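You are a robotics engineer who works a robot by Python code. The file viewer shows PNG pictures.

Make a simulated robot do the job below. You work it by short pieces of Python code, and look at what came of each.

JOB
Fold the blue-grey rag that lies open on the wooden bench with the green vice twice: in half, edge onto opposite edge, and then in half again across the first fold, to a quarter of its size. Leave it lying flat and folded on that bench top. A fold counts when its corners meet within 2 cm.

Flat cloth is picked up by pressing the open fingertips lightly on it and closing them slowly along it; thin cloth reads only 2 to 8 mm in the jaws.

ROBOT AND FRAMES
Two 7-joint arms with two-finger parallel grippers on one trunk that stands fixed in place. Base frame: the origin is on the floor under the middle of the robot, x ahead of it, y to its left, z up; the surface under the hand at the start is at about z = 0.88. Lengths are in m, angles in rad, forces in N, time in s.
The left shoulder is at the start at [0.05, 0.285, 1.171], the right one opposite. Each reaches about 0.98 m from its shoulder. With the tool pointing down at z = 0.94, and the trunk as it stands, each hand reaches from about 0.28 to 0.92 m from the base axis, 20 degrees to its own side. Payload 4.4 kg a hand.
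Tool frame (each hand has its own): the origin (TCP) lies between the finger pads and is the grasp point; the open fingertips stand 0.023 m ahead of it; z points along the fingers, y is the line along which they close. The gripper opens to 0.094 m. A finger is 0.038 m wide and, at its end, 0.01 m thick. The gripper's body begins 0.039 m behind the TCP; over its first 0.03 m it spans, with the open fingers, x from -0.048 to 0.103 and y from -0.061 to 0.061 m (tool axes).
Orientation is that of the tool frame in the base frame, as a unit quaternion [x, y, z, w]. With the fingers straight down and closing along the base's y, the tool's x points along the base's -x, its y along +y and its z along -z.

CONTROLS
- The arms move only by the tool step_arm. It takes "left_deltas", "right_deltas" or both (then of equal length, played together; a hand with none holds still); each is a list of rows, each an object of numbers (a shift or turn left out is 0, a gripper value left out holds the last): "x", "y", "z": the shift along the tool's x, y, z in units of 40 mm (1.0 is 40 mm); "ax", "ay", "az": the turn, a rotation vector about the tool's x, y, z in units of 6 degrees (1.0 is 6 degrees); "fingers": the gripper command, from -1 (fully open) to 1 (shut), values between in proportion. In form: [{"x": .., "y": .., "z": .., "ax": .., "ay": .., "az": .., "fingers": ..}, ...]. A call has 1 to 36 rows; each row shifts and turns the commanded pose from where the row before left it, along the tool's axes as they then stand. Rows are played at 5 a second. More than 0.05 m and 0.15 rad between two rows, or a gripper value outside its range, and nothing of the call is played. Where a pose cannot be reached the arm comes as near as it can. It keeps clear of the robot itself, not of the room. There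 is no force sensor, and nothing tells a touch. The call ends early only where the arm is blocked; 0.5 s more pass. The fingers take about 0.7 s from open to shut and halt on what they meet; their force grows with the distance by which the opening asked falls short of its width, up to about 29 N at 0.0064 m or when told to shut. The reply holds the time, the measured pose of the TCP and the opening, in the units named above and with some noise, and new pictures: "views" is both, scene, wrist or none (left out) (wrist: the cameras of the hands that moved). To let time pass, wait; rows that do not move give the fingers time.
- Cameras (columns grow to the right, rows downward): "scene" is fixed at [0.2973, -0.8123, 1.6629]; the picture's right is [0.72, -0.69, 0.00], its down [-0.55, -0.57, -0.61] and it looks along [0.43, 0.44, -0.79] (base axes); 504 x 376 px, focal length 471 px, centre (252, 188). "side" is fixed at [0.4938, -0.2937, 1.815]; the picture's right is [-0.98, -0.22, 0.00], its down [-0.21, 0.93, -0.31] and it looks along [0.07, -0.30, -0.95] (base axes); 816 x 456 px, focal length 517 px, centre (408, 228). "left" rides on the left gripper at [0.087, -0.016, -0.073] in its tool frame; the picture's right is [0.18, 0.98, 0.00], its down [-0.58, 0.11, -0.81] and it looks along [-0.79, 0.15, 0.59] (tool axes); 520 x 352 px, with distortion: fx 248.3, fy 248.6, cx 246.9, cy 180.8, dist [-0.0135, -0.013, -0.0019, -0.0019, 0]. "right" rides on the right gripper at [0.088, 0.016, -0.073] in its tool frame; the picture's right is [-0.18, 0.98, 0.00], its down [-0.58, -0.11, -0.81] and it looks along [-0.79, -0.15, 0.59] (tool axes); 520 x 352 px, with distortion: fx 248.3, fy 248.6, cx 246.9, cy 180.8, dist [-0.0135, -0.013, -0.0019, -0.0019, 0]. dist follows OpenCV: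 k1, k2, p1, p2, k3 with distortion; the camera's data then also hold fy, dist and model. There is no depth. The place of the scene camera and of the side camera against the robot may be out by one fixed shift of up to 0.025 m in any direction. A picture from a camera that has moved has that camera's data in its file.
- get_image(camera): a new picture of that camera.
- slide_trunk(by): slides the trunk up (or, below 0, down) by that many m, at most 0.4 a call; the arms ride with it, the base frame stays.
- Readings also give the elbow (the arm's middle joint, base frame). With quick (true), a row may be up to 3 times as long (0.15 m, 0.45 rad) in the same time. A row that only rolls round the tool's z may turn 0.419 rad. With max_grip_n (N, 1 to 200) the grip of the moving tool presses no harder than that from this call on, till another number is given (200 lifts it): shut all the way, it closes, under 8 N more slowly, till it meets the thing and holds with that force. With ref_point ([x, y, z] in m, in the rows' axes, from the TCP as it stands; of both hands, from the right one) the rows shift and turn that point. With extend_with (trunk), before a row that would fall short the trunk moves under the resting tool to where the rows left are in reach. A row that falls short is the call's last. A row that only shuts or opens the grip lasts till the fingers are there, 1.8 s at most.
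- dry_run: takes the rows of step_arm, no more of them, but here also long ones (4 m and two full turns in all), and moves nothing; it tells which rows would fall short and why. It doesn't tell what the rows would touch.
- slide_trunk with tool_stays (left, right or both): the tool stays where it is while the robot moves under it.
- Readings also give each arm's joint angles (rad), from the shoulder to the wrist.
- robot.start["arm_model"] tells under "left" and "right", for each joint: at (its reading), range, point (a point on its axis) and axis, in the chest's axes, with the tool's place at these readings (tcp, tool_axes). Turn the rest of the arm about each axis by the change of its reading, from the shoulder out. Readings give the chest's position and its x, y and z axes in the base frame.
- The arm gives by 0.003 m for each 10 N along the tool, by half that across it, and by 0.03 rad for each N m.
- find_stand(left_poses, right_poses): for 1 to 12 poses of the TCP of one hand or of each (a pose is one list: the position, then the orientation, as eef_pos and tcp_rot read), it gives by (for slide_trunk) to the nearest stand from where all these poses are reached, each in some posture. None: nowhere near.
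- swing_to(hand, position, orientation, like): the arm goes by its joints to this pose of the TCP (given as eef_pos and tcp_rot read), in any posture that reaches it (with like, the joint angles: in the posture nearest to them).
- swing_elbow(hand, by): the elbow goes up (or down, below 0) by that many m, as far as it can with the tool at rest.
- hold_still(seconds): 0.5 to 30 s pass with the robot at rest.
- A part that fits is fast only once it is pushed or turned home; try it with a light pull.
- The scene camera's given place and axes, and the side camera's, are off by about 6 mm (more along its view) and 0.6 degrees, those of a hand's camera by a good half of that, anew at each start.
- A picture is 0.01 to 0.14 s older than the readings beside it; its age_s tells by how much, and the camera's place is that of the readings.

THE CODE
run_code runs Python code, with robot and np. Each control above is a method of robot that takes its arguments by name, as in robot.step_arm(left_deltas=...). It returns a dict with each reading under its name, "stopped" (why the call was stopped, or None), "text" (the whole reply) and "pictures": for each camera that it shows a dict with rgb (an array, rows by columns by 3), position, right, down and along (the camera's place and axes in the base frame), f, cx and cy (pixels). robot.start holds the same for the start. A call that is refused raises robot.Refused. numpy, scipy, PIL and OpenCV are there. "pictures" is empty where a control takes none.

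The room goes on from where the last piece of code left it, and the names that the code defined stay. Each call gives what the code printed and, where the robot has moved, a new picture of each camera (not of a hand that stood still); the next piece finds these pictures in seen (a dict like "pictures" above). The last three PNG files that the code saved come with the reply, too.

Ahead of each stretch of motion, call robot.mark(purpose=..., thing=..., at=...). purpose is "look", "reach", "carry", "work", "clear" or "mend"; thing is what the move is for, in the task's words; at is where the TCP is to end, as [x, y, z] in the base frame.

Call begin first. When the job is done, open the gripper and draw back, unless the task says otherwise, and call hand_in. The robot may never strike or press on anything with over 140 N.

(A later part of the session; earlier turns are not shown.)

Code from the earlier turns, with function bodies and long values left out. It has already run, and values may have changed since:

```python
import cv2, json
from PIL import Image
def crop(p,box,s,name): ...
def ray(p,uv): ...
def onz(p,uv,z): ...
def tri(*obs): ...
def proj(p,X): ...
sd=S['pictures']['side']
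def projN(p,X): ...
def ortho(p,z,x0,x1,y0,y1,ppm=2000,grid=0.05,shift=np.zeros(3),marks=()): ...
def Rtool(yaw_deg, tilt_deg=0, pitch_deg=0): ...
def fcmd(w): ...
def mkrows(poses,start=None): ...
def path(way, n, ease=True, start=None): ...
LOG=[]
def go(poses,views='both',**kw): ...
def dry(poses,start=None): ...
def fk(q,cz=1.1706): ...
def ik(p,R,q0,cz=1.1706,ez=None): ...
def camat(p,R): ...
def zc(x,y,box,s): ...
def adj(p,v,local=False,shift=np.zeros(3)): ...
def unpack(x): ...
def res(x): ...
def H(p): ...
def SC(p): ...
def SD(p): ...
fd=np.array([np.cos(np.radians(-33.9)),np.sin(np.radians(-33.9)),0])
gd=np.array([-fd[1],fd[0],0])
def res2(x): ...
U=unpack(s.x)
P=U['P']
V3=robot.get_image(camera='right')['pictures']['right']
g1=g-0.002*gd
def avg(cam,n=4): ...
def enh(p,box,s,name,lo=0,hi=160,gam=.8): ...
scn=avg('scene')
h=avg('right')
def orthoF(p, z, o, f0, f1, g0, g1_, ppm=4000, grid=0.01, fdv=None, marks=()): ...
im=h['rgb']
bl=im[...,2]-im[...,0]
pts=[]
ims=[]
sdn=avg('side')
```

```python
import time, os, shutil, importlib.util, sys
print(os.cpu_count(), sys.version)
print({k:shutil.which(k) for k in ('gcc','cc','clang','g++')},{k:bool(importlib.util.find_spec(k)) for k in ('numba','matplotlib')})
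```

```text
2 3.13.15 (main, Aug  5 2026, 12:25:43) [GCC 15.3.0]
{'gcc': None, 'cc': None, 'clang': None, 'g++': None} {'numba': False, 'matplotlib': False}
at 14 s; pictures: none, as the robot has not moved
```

```python
src = r'''
import numpy as np, cv2
from scipy.spatial.transform import Rotation as Rot
import scipy.sparse as sp
class Cloth:
    def __init__(s,N=9,c=0.014,mu=0.6,mucc=0.4,L=0.196,kdiag=1.0,model='quad',seed=0):
        s.N=N;s.l=l=L/(N-1);s.mu=mu;s.mucc=mucc;s.L=L;s.model=model
        I,J=np.meshgrid(np.arange(N),np.arange(N),indexing='ij')
        s.uv=np.stack([I.ravel()*l,J.ravel()*l-L/2],1)
        s.x=np.c_[s.uv,np.full(N*N,.001)]; s.v=np.zeros_like(s.x)
        s.m=1e-4; T=[]
        for i in range(N-1):
            for j in range(N-1):
                a,b,cc,d=i*N+j,(i+1)*N+j,(i+1)*N+j+1,i*N+j+1; T+=[(a,b,cc),(a,cc,d)]
        s.T=np.array(T); E={}
        for t in T:
            for k in range(3):
                E.setdefault(tuple(sorted((t[k],t[(k+1)%3]))),[]).append(t[(k+2)%3])
        s.E=np.array(list(E)); s.l0=np.linalg.norm(s.x[s.E[:,0]]-s.x[s.E[:,1]],axis=1)
        s.ke=np.where(s.l0>l*1.2,kdiag,1.0)*60.
        n=N*N; D=np.zeros((len(s.E),n)); D[np.arange(len(s.E)),s.E[:,0]]=-1; D[np.arange(len(s.E)),s.E[:,1]]=1; s.D=D; s.DT=D.T.copy()
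        w=s.m*9.81/l**2; B=w*c**3; Q=np.zeros((n,n)); X=s.x; Hs=[]
        cot=lambda a,b: a@b/np.linalg.norm(np.cross(a,b))
        for (a,b),o in E.items():
            if len(o)==2:
                p,q=o; e0=X[b]-X[a];e1=X[p]-X[a];e2=X[q]-X[a];e3=X[p]-X[b];e4=X[q]-X[b]
                c1,c2,c3,c4=cot(e0,e1),cot(e0,e2),cot(-e0,e3),cot(-e0,e4)
                K=np.array([c3+c4,c1+c2,-c1-c3,-c2-c4]); A=(np.linalg.norm(np.cross(e0,e1))+np.linalg.norm(np.cross(e0,e2)))/2
                ix=[a,b,p,q]; Q[np.ix_(ix,ix)]+=B/A*np.outer(K,K)
        s.Q=Q
        W=[np.eye(n)]+[np.abs(D)/2]; s.W=np.vstack(W); s.WT=s.W.T.copy()
        puv=s.W@s.uv; cuv=s.uv[s.T].mean(1); s.ok=np.linalg.norm(puv[:,None]-cuv[None],axis=2)>l*0.95
        s.pin=None; s.t=0; s.k=0; s.snaps=[]; s.fing=None
    def wts(s,u,v):
        i=min(int(u/s.l+1e-9),s.N-2); j=min(int((v+s.L/2)/s.l+1e-9),s.N-2); a=u/s.l-i; b=(v+s.L/2)/s.l-j; w=np.zeros(s.N**2); N=s.N
        if a>=b: w[i*N+j]=1-a; w[(i+1)*N+j]=a-b; w[(i+1)*N+j+1]=b
        else: w[i*N+j]=1-b; w[i*N+j+1]=b-a; w[(i+1)*N+j+1]=a
        return w
    def cands(s):
        P=s.W@s.x; t=s.x[s.T]; c=t.mean(1); n=np.cross(t[:,1]-t[:,0],t[:,2]-t[:,0]); n/=np.linalg.norm(n,axis=1)[:,None]+1e-12
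        d2=(P**2).sum(1)[:,None]+(c**2).sum(1)[None]-2*P@c.T; h=P@n.T-(c*n).sum(1)[None]
        pi,ti=np.nonzero((d2<(s.l*.8)**2)&(np.abs(h)<.006)&s.ok)
        if len(pi)==0: s.C=None; return
        a=t[ti,0]; e1=t[ti,1]-a; e2=t[ti,2]-a; q=P[pi]-a
        d11=(e1*e1).sum(1);d12=(e1*e2).sum(1);d22=(e2*e2).sum(1);q1=(q*e1).sum(1);q2=(q*e2).sum(1);det=d11*d22-d12**2+1e-20
        b1=(d22*q1-d12*q2)/det;b2=(d11*q2-d12*q1)/det;b0=1-b1-b2
        k=(b0>-.03)&(b1>-.03)&(b2>-.03)
        if not k.any(): s.C=None; return
        pi,ti=pi[k],ti[k]; C=s.W[pi].copy(); r=np.arange(len(pi))
        for m,b in enumerate((b0[k],b1[k],b2[k])): C[r,s.T[ti,m]]-=b
        s.C=C; s.Cn=n[ti]*np.sign(h[pi,ti])[:,None]
        cnt=np.abs(C).sum(0); s.Cs=1/np.maximum(1,(np.abs(C)@cnt)/4)
    def step(s,tgt=None,dt=4e-4):
        x,v=s.x,s.v
        if s.k%5==0: s.cands()
        s.k+=1
        e=s.D@x; ln=np.sqrt((e*e).sum(1)); u=e/ln[:,None]; dv=((s.D@v)*u).sum(1)
        f=-s.DT@((s.ke*(ln-s.l0)+0.012*dv)[:,None]*u)-s.Q@(x+0.01*v)-s.m*4*v
        f[:,2]-=s.m*9.81
        if s.C is not None:
            g=((s.C@x)*s.Cn).sum(1); rv=s.C@v; vn=(rv*s.Cn).sum(1)
            fn=np.where(g<.002,np.maximum(0,(60*(.002-g)-0.03*vn)*s.Cs),0); vt=rv-vn[:,None]*s.Cn; sp_=np.sqrt((vt*vt).sum(1))+1e-9
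            ft=np.minimum(s.mucc*fn/sp_,0.08*s.Cs)
            f+=s.C.T@(fn[:,None]*s.Cn-ft[:,None]*vt)
        if tgt is not None: f+=s.pin.T@(50*(tgt-s.pin@x)-0.01*(s.pin@v))
        v+=f*(dt/s.m)
        jn=np.maximum(0,(.001-x[:,2])/dt-v[:,2]); v[:,2]+=jn
        spd=np.hypot(v[:,0],v[:,1])+1e-12; v[:,:2]*=np.maximum(0,1-s.mu*jn/spd)[:,None]
        x+=v*dt
    def run(s,T,fun=None):
        n=int(T/4e-4); tg=None
        if fun is not None:
            ts=np.linspace(0,1,41); A=np.array([fun(t) for t in ts])
        for i in range(n):
            if fun is not None:
                a=(i+1)/n*40; k=min(int(a),39); tg=A[k]+(A[k+1]-A[k])*(a-k)
            s.step(tg)
        s.snaps.append(s.x.copy())
    def draw(s,x,az,el,c0,sz=230,sc=800):
        a,e=np.radians([az,el]); f=np.array([np.cos(a)*np.cos(e),np.sin(a)*np.cos(e),-np.sin(e)]); r=np.array([np.sin(a),-np.cos(a),0]); u=np.cross(r,f)
        im=np.full((sz,sz,3),235,np.uint8); y=x-c0; p=np.c_[sz/2+sc*y@r,sz/2-sc*y@u]; t=x[s.T]; n=np.cross(t[:,1]-t[:,0],t[:,2]-t[:,0]); n/=np.linalg.norm(n,axis=1)[:,None]
        for i in np.argsort(-(t.mean(1)@f)):
            sh=.55+.45*abs(n[i]@np.array([.3,.3,.9])); col=np.array([110,140,220] if n[i]@f<0 else [230,150,90])*sh
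            cv2.fillConvexPoly(im,p[s.T[i]].astype(np.int32),col.tolist()); cv2.polylines(im,[p[s.T[i]].astype(np.int32)],True,(col*.7).tolist())
        return im
def pinch(c,u0,u1,vs=(-.019,0,.019),vc=0,T=.6):
    pts=[(u,vc+v) for u in (u0,u1) for v in vs]; c.pin=np.array([c.wts(*p) for p in pts]); P0=c.pin@c.x; m=(u0+u1)/2
    P1=P0.copy(); P1[:,0]=np.where(np.array(pts)[:,0]<m,m-.001,m+.001)
    k=(c.uv[:,0]>u0+1e-4)&(c.uv[:,0]<u1-1e-4)&(abs(c.uv[:,1]-vc)<.03); c.x[k,2]+=.003
    c.run(T,lambda t:P0+(P1-P0)*t)
    us=[u for u in np.arange(c.N)*c.l if u0+.004<u<u1-.004]
    pts2=[(u,vc+v) for u in us for v in vs]; c.pin=np.vstack([c.pin,[c.wts(*p) for p in pts2]])
    loc=np.array([[np.sign(round(u-m,4))*.001,v-vc,(u1-u0)/2-abs(u-m)] for u,v in pts+pts2]); O=np.array([m,vc,.001]); A=c.pin@c.x
    c.run(.2,lambda t:A+(loc+O-A)*t); c.snaps.pop(-2); c.loc=loc; c.O=O; c.th=0
def move(c,way,T):
    W=np.array([[c.O[0],c.O[2],c.th]]+way); s=np.linspace(0,1,len(W))
    def fun(t):
        t=3*t*t-2*t**3 if False else t
        x,z,th=[np.interp(t,s,W[:,k]) for k in range(3)]
        return Rot.from_euler('y',th,degrees=True).apply(c.loc)+[x,c.O[1],z]
    c.run(T,fun); c.O=np.array([W[-1,0],c.O[1],W[-1,1]]); c.th=W[-1,2]
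def sheet(c,views=((60,30),),c0=(.09,0,.03)):
    return np.vstack([np.hstack([c.draw(x,az,el,np.array(c0)) for x in c.snaps]) for az,el in views])
'''
open('myc.py','w').write(src)
import importlib, myc; importlib.reload(myc)
def edgefold(N,cb,**k):
    c=myc.Cloth(N=N,c=cb,**k); l=c.l; myc.pinch(c,0,2*l)
    Lr=.098-2*l
    myc.move(c,[[l+.01,.03,0],[.06,.06,10]],.8); myc.move(c,[[.11,.05,25]],.6); myc.move(c,[[.098+Lr+.002,.02,35],[.098+Lr+.002,.008,35]],.6); c.run(.6); return c
def ridgefold(N,cb,**k):
    c=myc.Cloth(N=N,c=cb,**k); l=c.l; myc.pinch(c,.098-2*l,.098+2*l)
    myc.move(c,[[.098,.09,0]],.9); myc.move(c,[[.07,.04,-25]],.7); myc.move(c,[[.02,.012,-50]],.7); c.run(.6); return c
t=time.time(); a=edgefold(9,.014); b=ridgefold(9,.014); print(time.time()-t)
Image.fromarray(np.vstack([myc.sheet(x,((60,30),(90,89))) for x in (a,b)])).save('a.png')
```

```text
8.932577133178711
at 14 s; pictures: a.png
```

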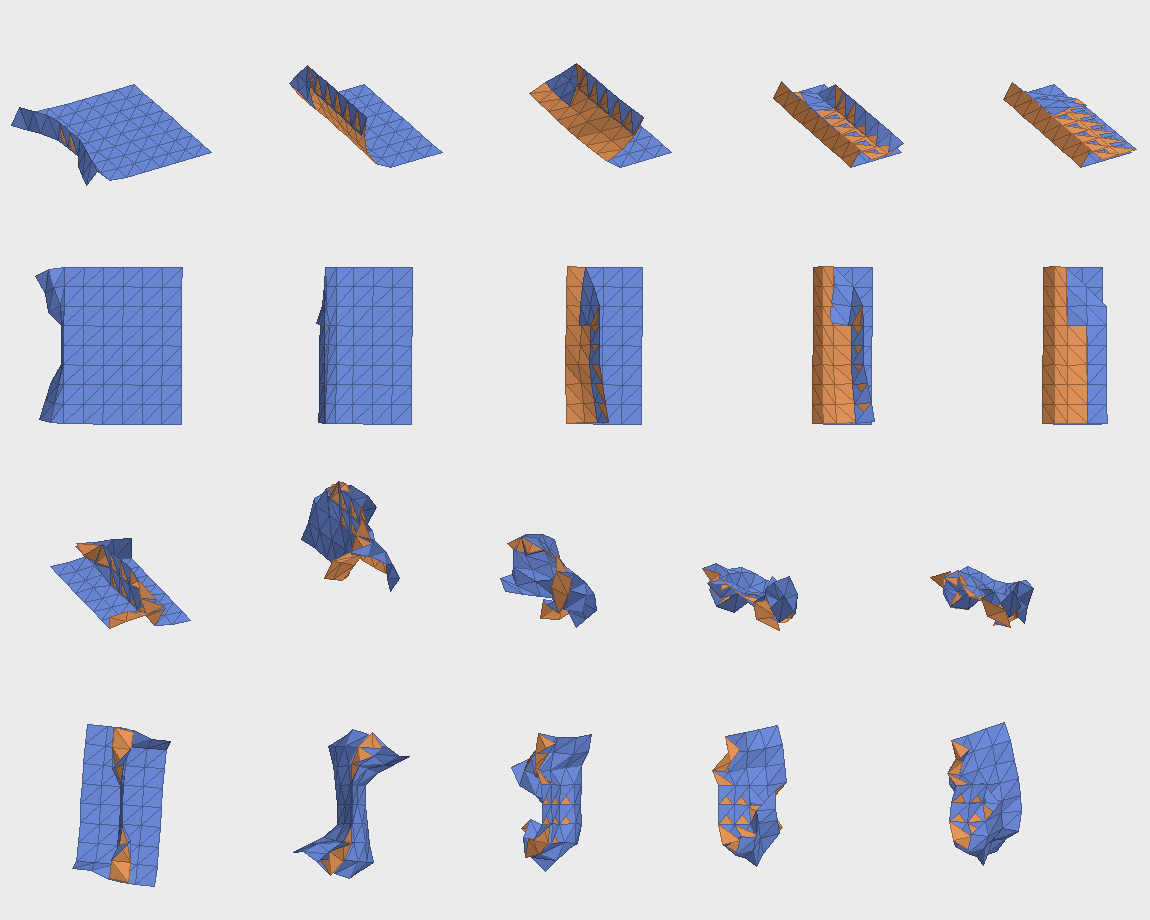

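```python
src2=src.replace("""        pi,ti=np.nonzero((d2<(s.l*.8)**2)&(np.abs(h)<.006)&s.ok)
""","""        if not hasattr(s,'sg'): s.sg=np.where(h>=0,1.,-1.); s.act=np.zeros(h.shape,bool)
        s.sg=np.where(s.act,s.sg,np.where(h>=0,1.,-1.)); s.act[:]=False
        pi,ti=np.nonzero((d2<(s.l*.8)**2)&(np.abs(h)<.004)&s.ok)
""").replace("s.C=C; s.Cn=n[ti]*np.sign(h[pi,ti])[:,None]","s.C=C; s.act[pi,ti]=True; s.Cn=n[ti]*s.sg[pi,ti][:,None]").replace("(b0>-.03)&(b1>-.03)&(b2>-.03)","(b0>-.005)&(b1>-.005)&(b2>-.005)")
src2=src2.replace("m-.001,m+.001","m-.0017,m+.0017").replace("np.sign(round(u-m,4))*.001","np.sign(round(u-m,4))*.0017")
i0=src2.index("        for i in np.argsort"); i1=src2.index("        return im")
src2=src2[:i0]+"""        zb=np.full((sz,sz),1e9); dp=x@f
        for i in range(len(s.T)):
            q=p[s.T[i]]; lo=np.clip(np.floor(q.min(0)).astype(int),0,sz-1); hi=np.clip(np.ceil(q.max(0)).astype(int)+1,1,sz)
            M=np.c_[q,np.ones(3)].T
            if abs(np.linalg.det(M))<1e-3: continue
            X,Y=np.meshgrid(np.arange(lo[0],hi[0]),np.arange(lo[1],hi[1])); b=np.stack([X,Y,np.ones_like(X)],-1)@np.linalg.inv(M).T
            z=b@dp[s.T[i]]; k=(b.min(-1)>=-1e-6)&(z<zb[Y,X])
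            sh=.55+.45*abs(n[i]@np.array([.3,.3,.9])); col=np.array([110,140,220] if n[i]@f<0 else [230,150,90])*sh
            im[Y[k],X[k]]=(col[None]*np.where(b.min(-1)[k]<.04,.75,1)[:,None]).astype(np.uint8); zb[Y[k],X[k]]=z[k]
"""+src2[i1:]
open('myc.py','w').write(src2); importlib.reload(myc)
t=time.time(); E=[edgefold(9,cb) for cb in (.008,.014,.02)]; Rr=[ridgefold(9,cb) for cb in (.008,.014,.02)]; print(time.time()-t)
Image.fromarray(np.vstack([myc.sheet(x,((60,30),(90,89))) for x in E])).save('a.png')
Image.fromarray(np.vstack([myc.sheet(x,((60,30),(90,89))) for x in Rr])).save('b.png')
```

```text
Traceback (most recent call last):
  File "code20", line 19, in <module>
    open('myc.py','w').write(src2); importlib.reload(myc)
                                    ~~~~~~~~~~~~~~~~^^^^^
ImportError: module myc not in sys.modules
at 14 s; pictures: none, as the robot has not moved
```

```python
import types
def loadm(s_):
    m=types.SimpleNamespace(); d={}; exec(s_,d); m.__dict__.update({k:v for k,v in d.items() if not k.startswith('__')}); return m
myc=loadm(src2)
t=time.time(); E=[edgefold(9,cb) for cb in (.008,.014,.02)]; Rr=[ridgefold(9,cb) for cb in (.008,.014,.02)]; print(time.time()-t)
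Image.fromarray(np.vstack([myc.sheet(x,((60,30),(90,89))) for x in E])).save('a.png')
Image.fromarray(np.vstack([myc.sheet(x,((60,30),(90,89))) for x in Rr])).save('b.png')
```

```text
25.10366153717041
at 14 s; pictures: a.png, b.png
```

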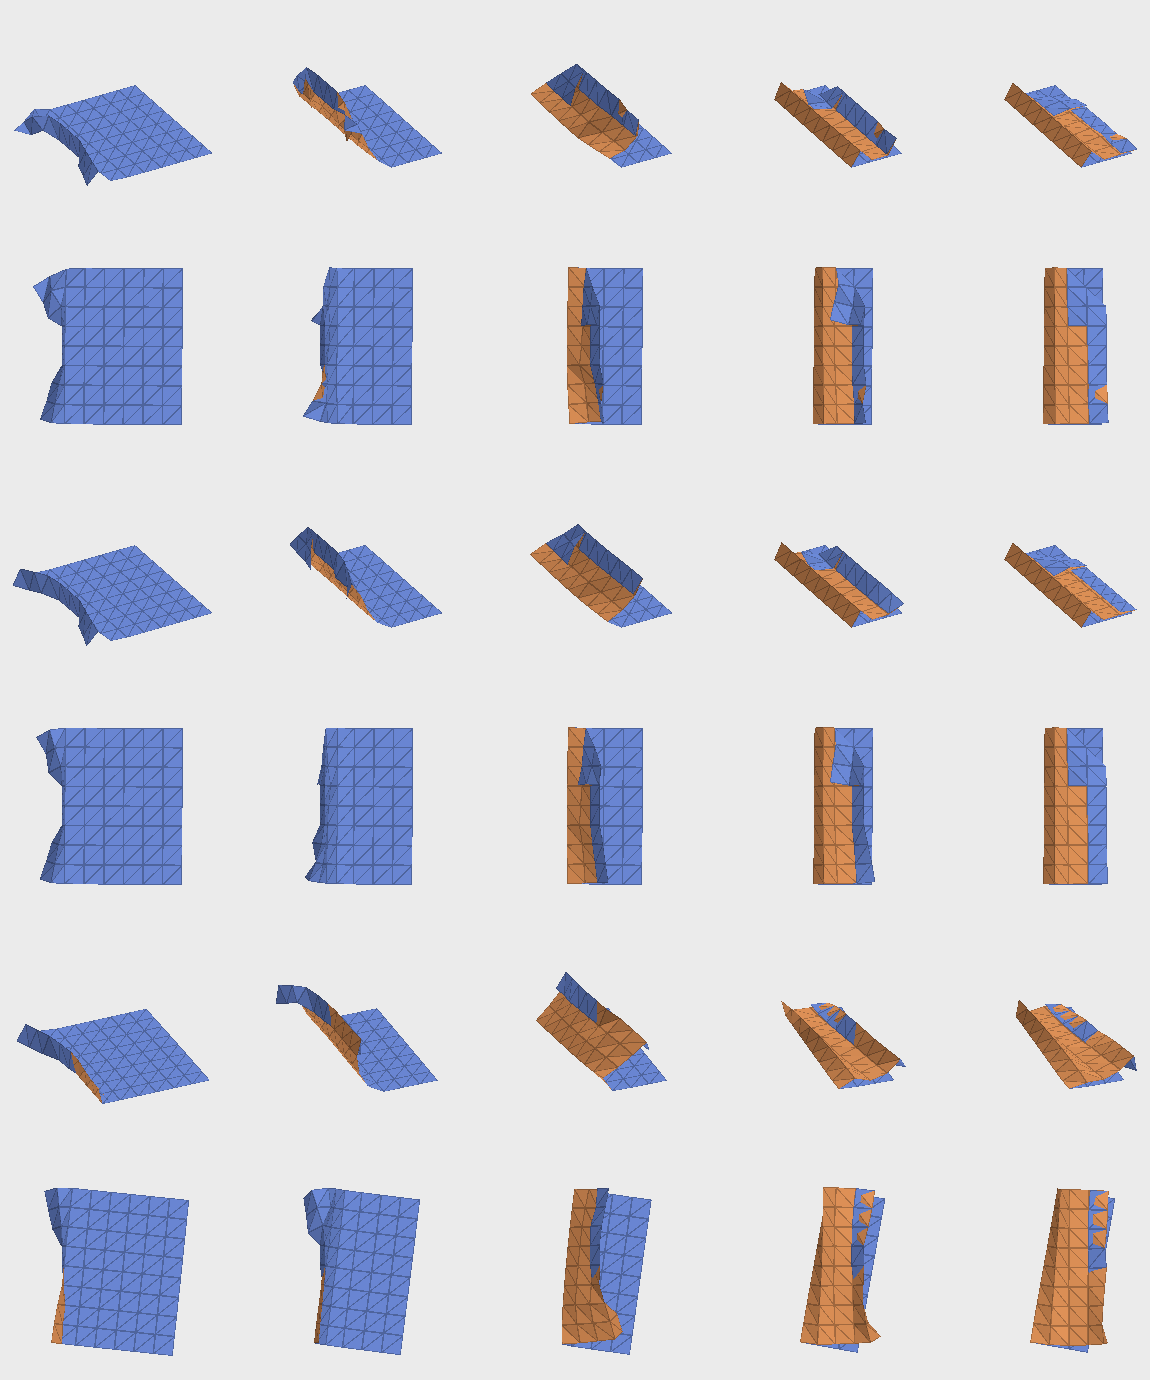

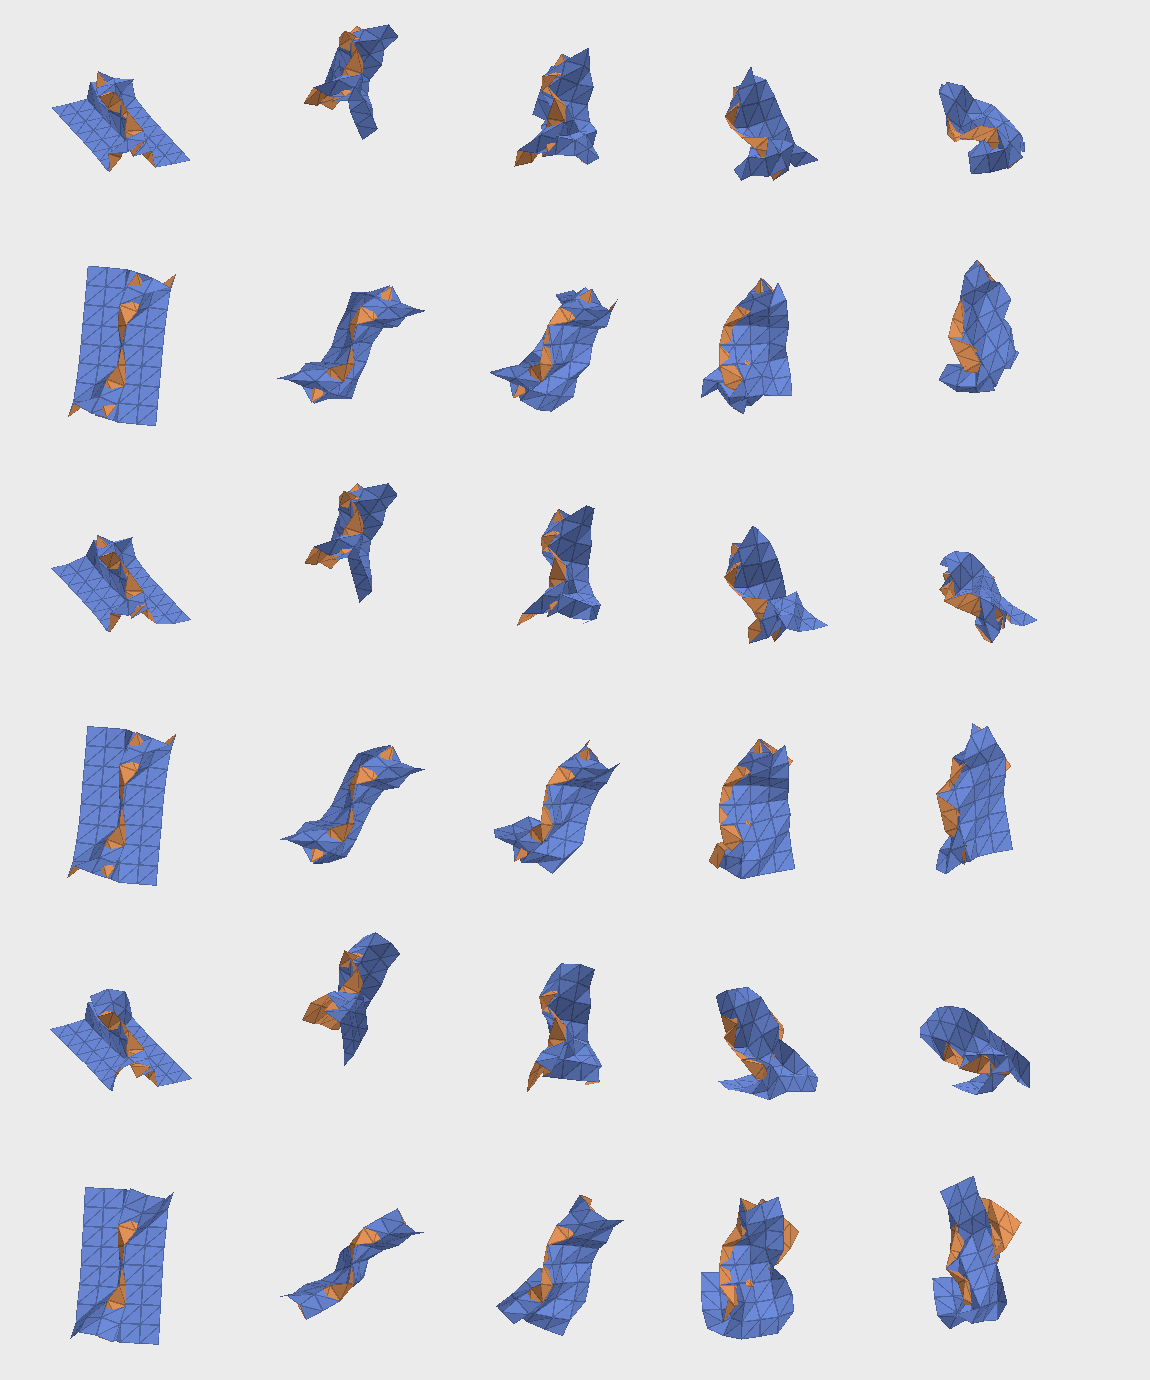

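```python
i0=src2.index("def pinch("); i1=src2.index("def move(")
src3=src2[:i0]+'''def pinch(c,u0,u1,vs=(-.019,0,.019),vc=0,T=1.0,gap=.0025):
    m=(u0+u1)/2; hw=(u1-u0)/2
    us=[u0,u1]+[u for u in np.arange(c.N)*c.l if u0+.004<u<u1-.004]
    pts=np.array([(u,vc+v) for u in us for v in vs]); c.pin=np.array([c.wts(*p) for p in pts])
    def fun(t):
        w=hw+(gap-hw)*t*t; a=np.arccos(w/hw); d=pts[:,0]-m
        return np.c_[m+d*np.cos(a),pts[:,1],.001+(hw-abs(d))*np.sin(a)]
    c.run(T,fun); c.O=np.array([m,vc,.001]); c.loc=fun(1)-c.O; c.th=0
'''+src2[i1:]
myc=loadm(src3)
t=time.time(); E=[edgefold(9,cb) for cb in (.008,.014,.022)]; Rr=[ridgefold(9,cb) for cb in (.008,.014,.022)]; print(time.time()-t)
Image.fromarray(np.vstack([myc.sheet(x,((60,30),(90,89))) for x in E])).save('a.png')
Image.fromarray(np.vstack([myc.sheet(x,((60,30),(90,89))) for x in Rr])).save('b.png')
```

```text
25.5507915019989
at 14 s; pictures: a.png, b.png
```

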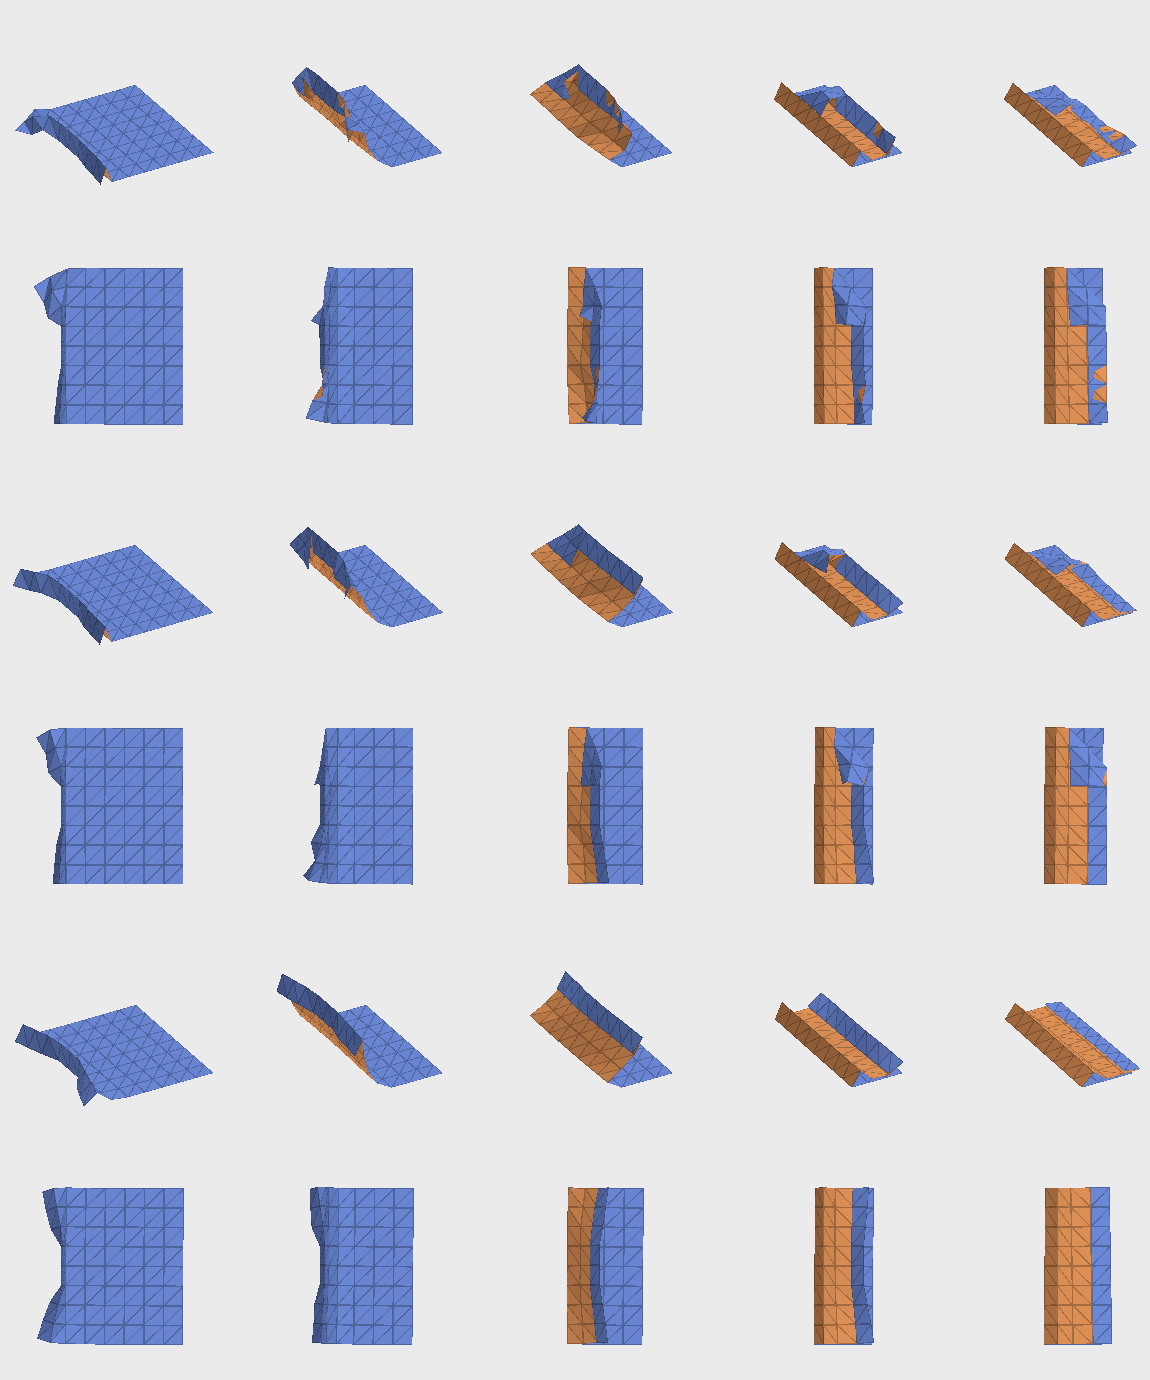

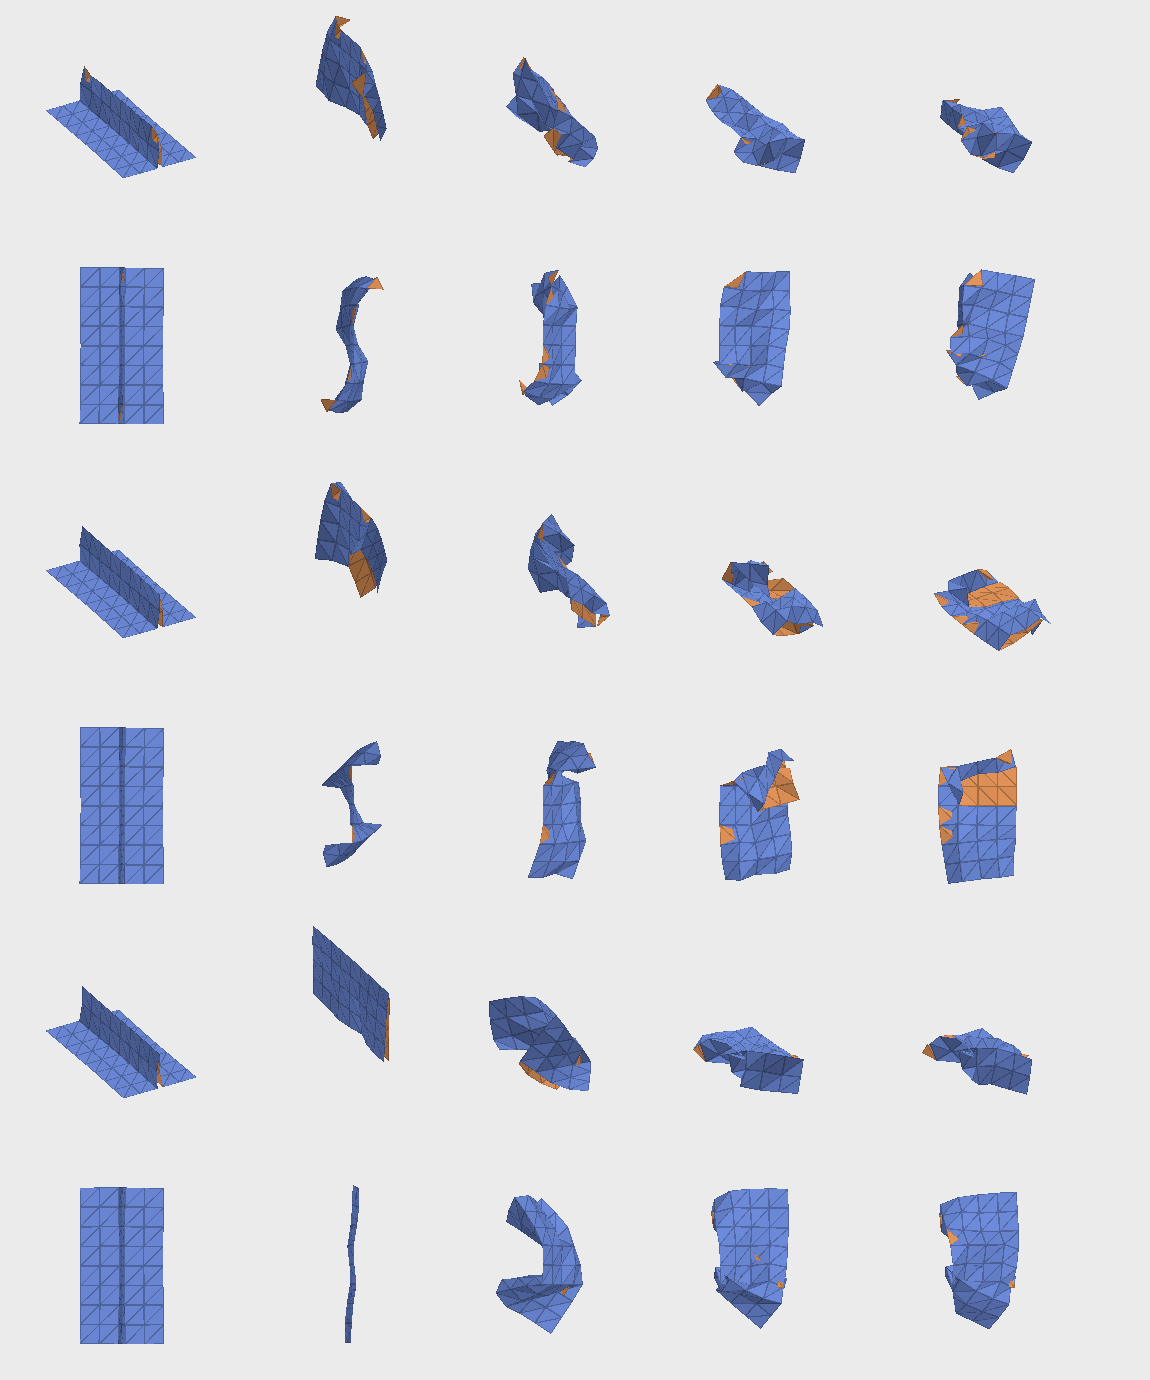

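```python
c1=g1+0.0815*fd+0.0015*gd
robot.mark(purpose="mend",thing="grip the rag anew, on its fold line",at=[float(c1[0]),float(c1[1]),0.904])
R1=Rtool(236.1)
pp=[(np.r_[g1[:2],0.911],R1,0.0)]+path([(np.r_[(g1+0.02*fd)[:2],0.928],R1,.02),(np.r_[c1[:2],0.93],R1,.058)],5,start=dict(p=np.r_[g1[:2],0.911],R=R1,w=0.))
print([round(p[2],4) for p in pp]); dry(pp)
r=go(pp)
h=avg('right'); sdn=avg('side'); scn=avg('scene')
Image.fromarray(np.hstack([orthoF(p,U['z'],c1,-.125,.125,-.12,.12,ppm=2400,grid=.02) for p in (SD(sdn),SC(scn),H(h))])).save('a.png')
```

```text
[0.0, 0.0095, 0.0239, 0.0379, 0.0503, 0.058]
every row is in reach
stopped None t 15.2 pos [0.7177, -0.5815, 0.9301] err mm [-0.9368 -1.2349  0.1   ] rot err [-0.2022 -0.1077  0.0494] w 0.0585 elbow [0.3234, -0.6045, 1.1408] chest [0.0014, -0.0003, 1.1741]
at 15 s; pictures: scene, right, side, a.png
```

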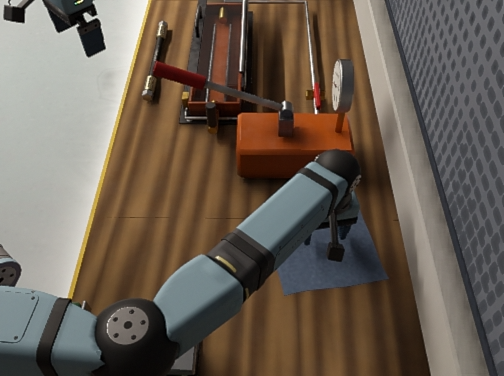

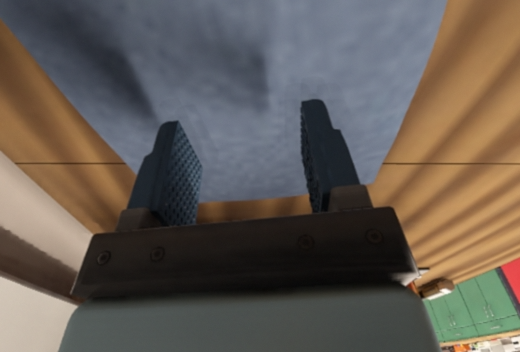

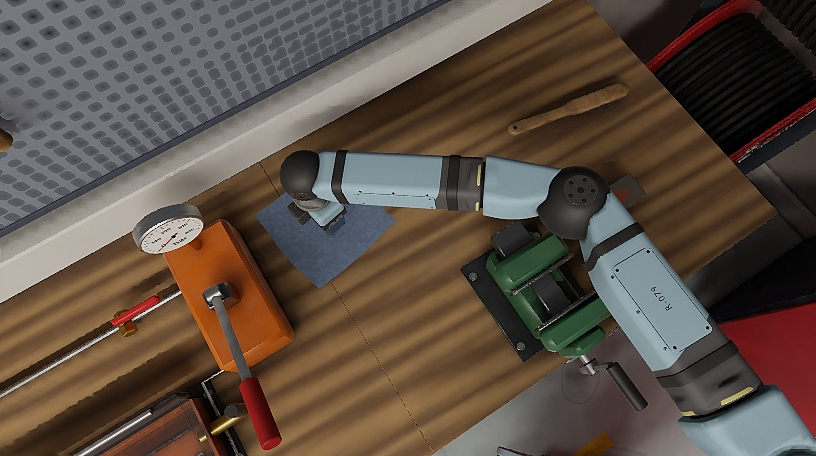

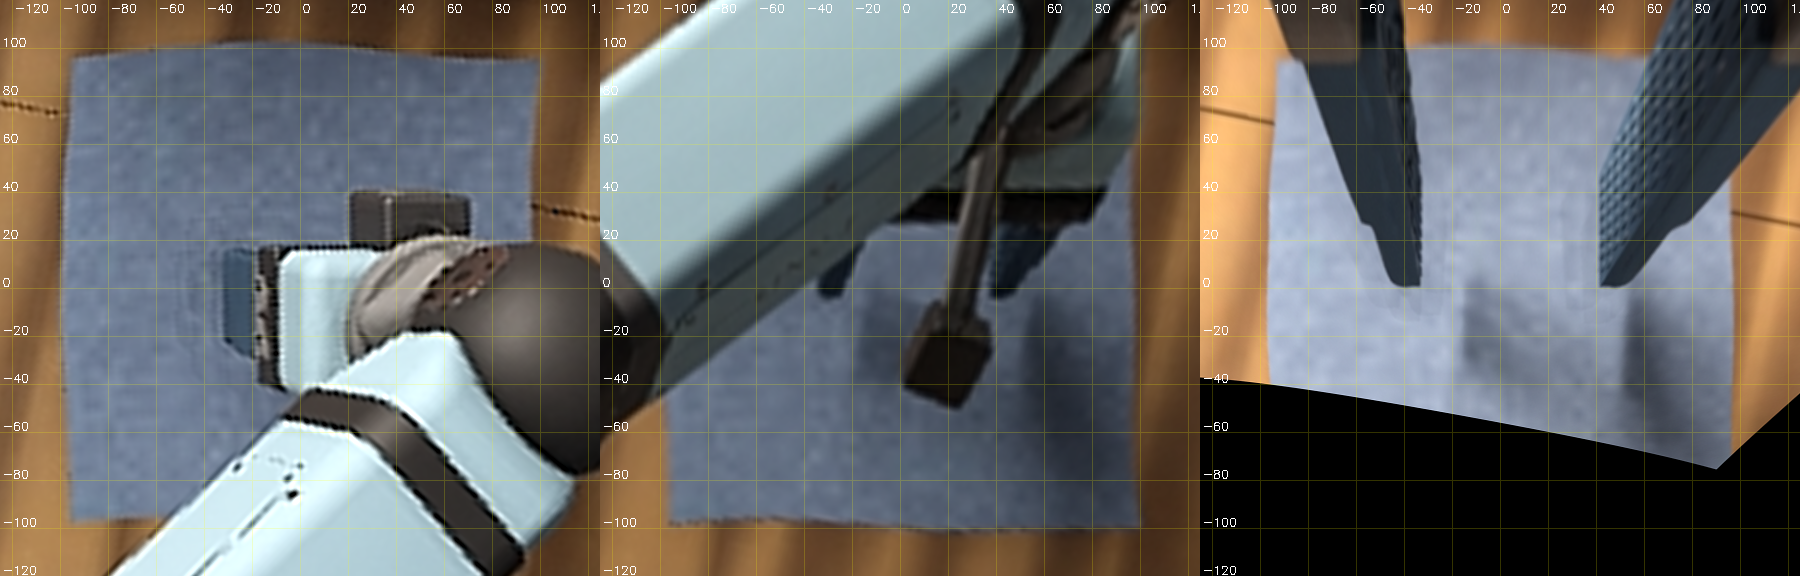

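```python
c1=c1+0.001*fd
robot.mark(purpose="work",thing="pinch up the rag along its first fold line",at=[float(c1[0]),float(c1[1]),0.904])
pp=[(np.r_[c1[:2],z],R1,.058) for z in (0.919,0.910,0.905,0.9032,0.9032)]+[(np.r_[c1[:2],0.9032],R1,w) for w in (.054,.050,.046,.042,.038)]
r=go(pp)
h=avg('right'); enh(h,(60,0,460,240),4,'a.png',hi=200)
```

```text
stopped None t 17.6 pos [0.7189, -0.5812, 0.9044] err mm [-0.5668 -0.3772  1.2   ] rot err [ 0.0539 -0.1011 -0.1056] w 0.037 elbow [0.3259, -0.601, 1.1349] chest [-0.0003, 0.0006, 1.1681]
at 18 s; pictures: scene, right, side, a.png
```

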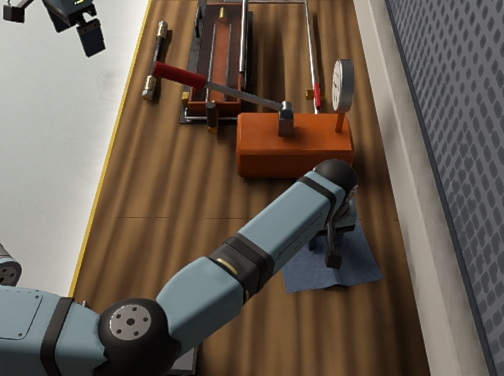

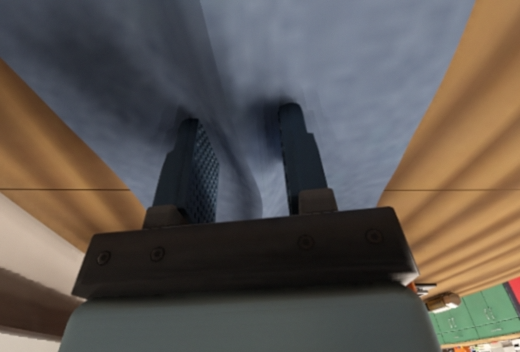

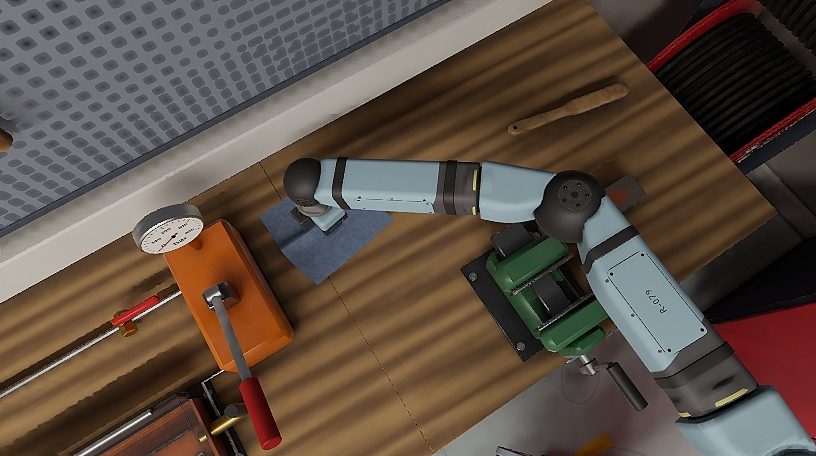

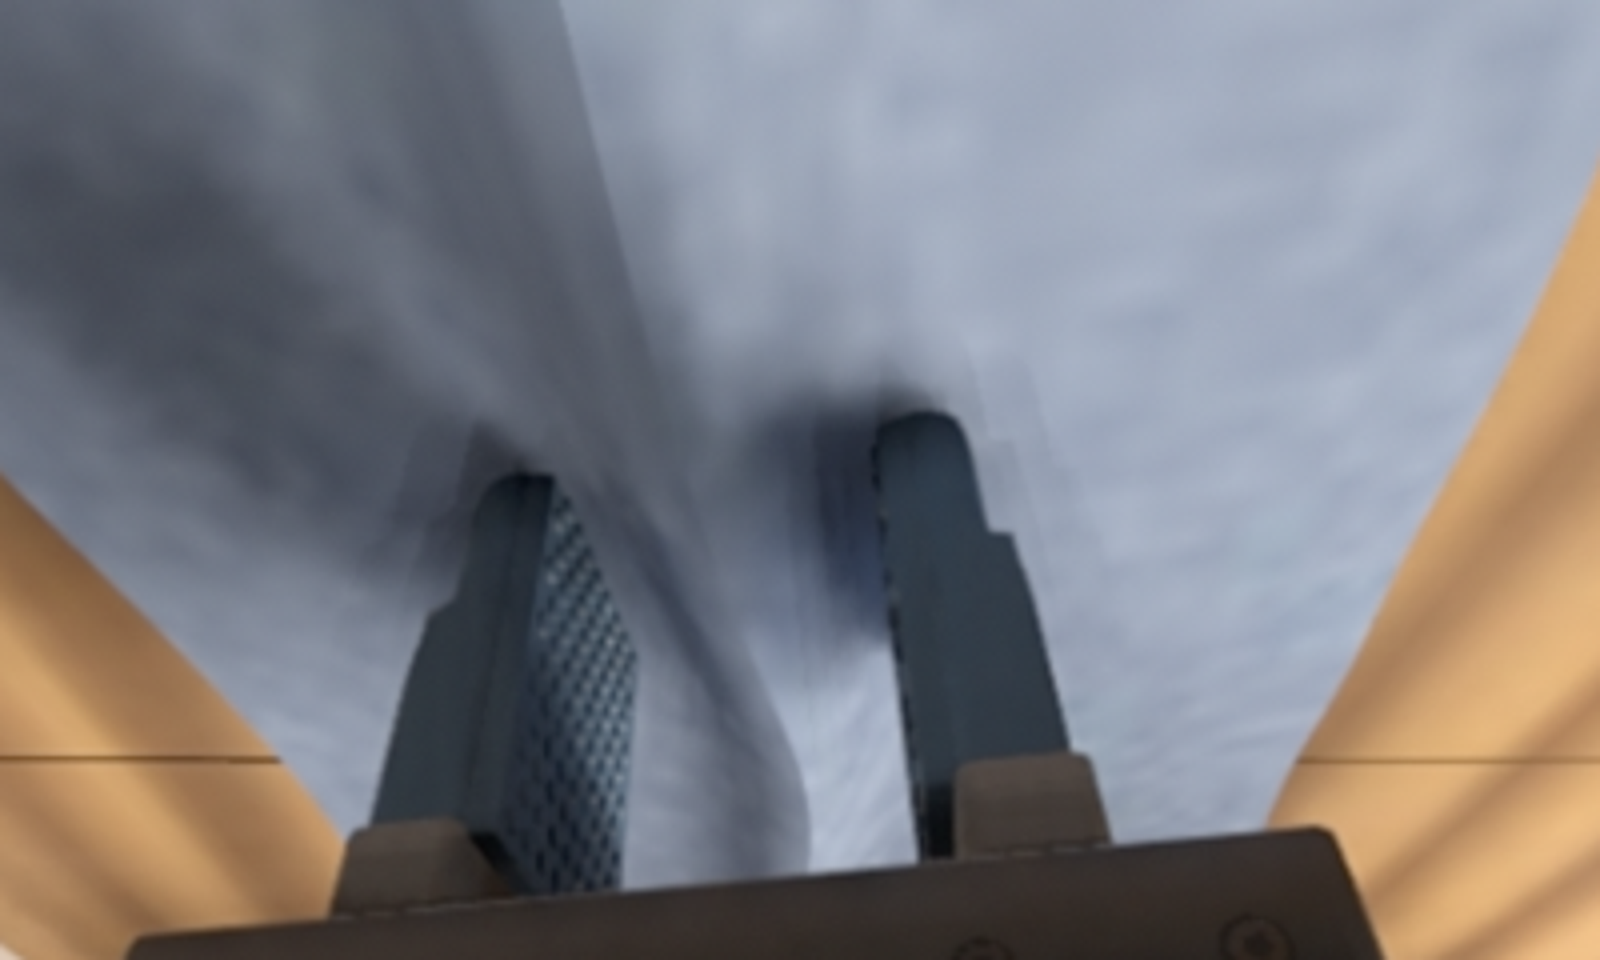

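```python
def look3(o,fdv=None,ext=(-.125,.125,-.12,.12)):
    global h,sdn,scn
    h=avg('right'); sdn=avg('side'); scn=avg('scene')
    Image.fromarray(np.hstack([orthoF(p,U['z'],o,*ext,ppm=2400,grid=.02,fdv=fdv) for p in (SD(sdn),SC(scn),H(h))])).save('a.png')
    enh(sdn,(245,140,445,320),6,'b.png',hi=170); enh(scn,(215,175,400,320),6,'c.png',hi=170)
look3(c1)
```

```text
at 18 s; pictures: a.png, b.png, c.png
```

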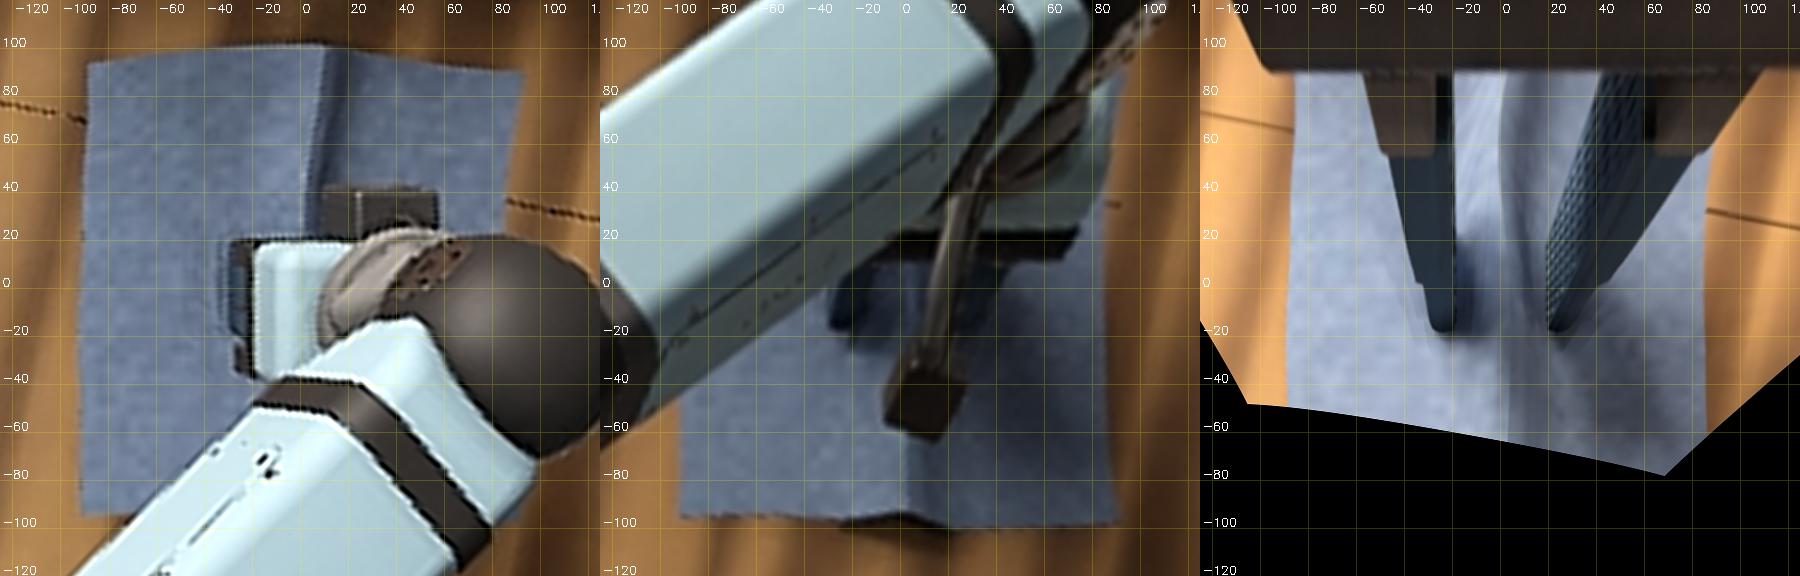

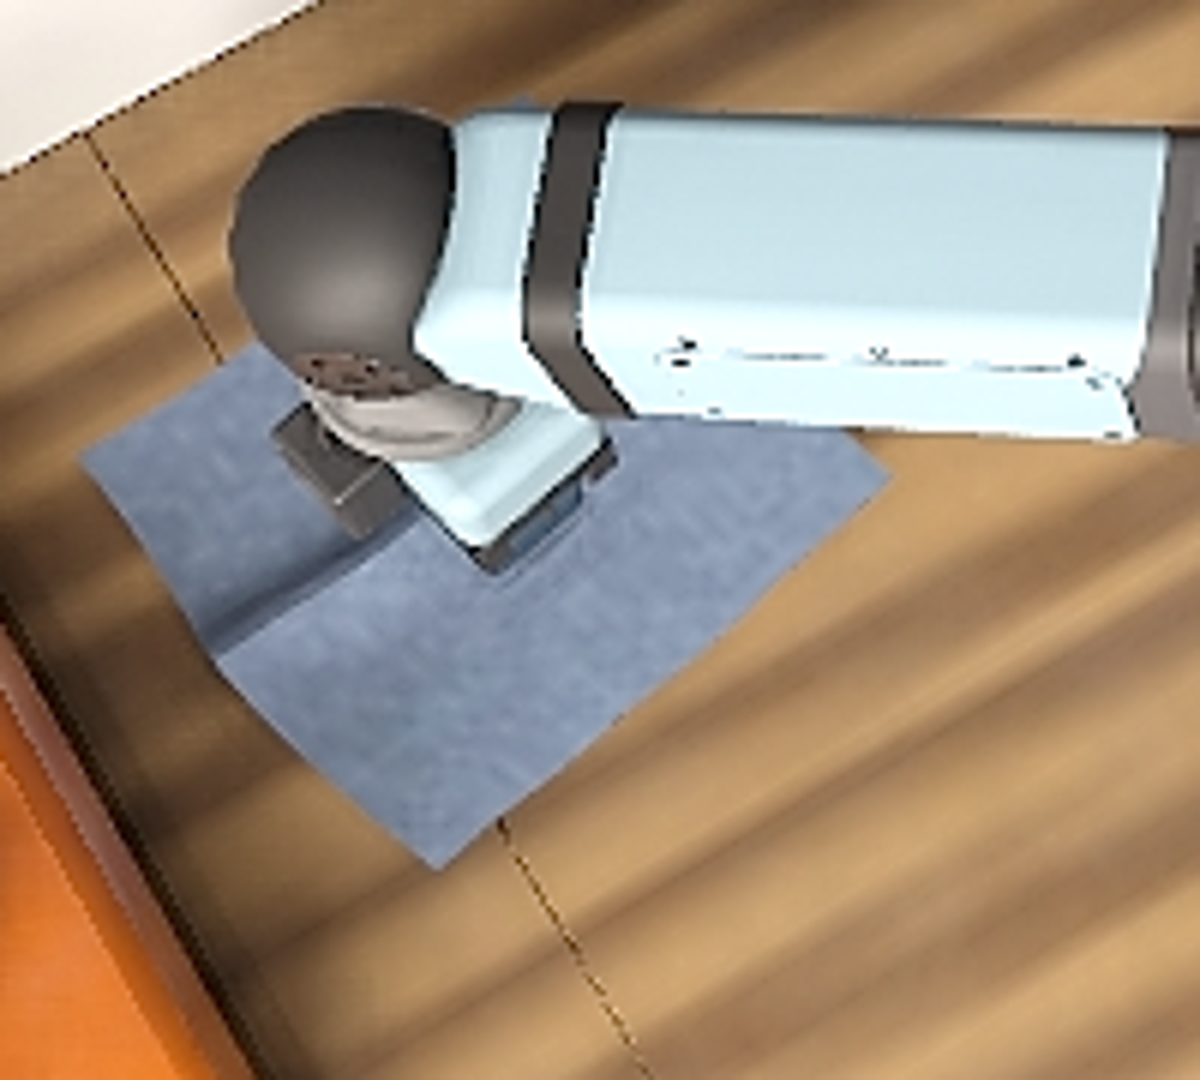

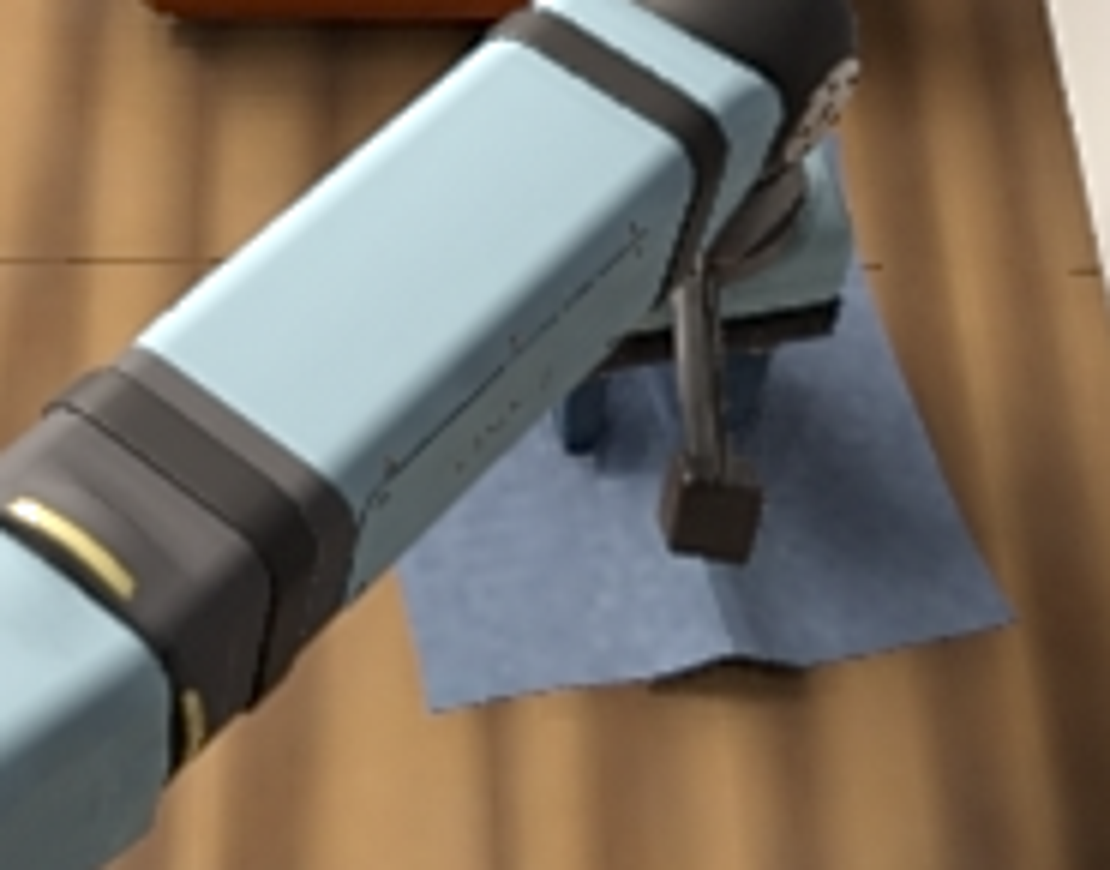

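```python
r=go([(np.r_[c1[:2],0.9032],R1,w) for w in (.033,.029,.025,.021,.017,.013,.009,.005,0,0)])
look3(c1); enh(h,(60,0,460,240),4,'b.png',hi=200)
```

```text
stopped None t 21.8 pos [0.7185, -0.5809, 0.9044] err mm [-0.9668 -0.0772  1.2   ] rot err [ 0.155  -0.0473 -0.1056] w 0.0023 elbow [0.323, -0.5999, 1.134] chest [-0.0002, 0.0006, 1.1681]
at 22 s; pictures: scene, right, side, a.png, c.png, b.png
```

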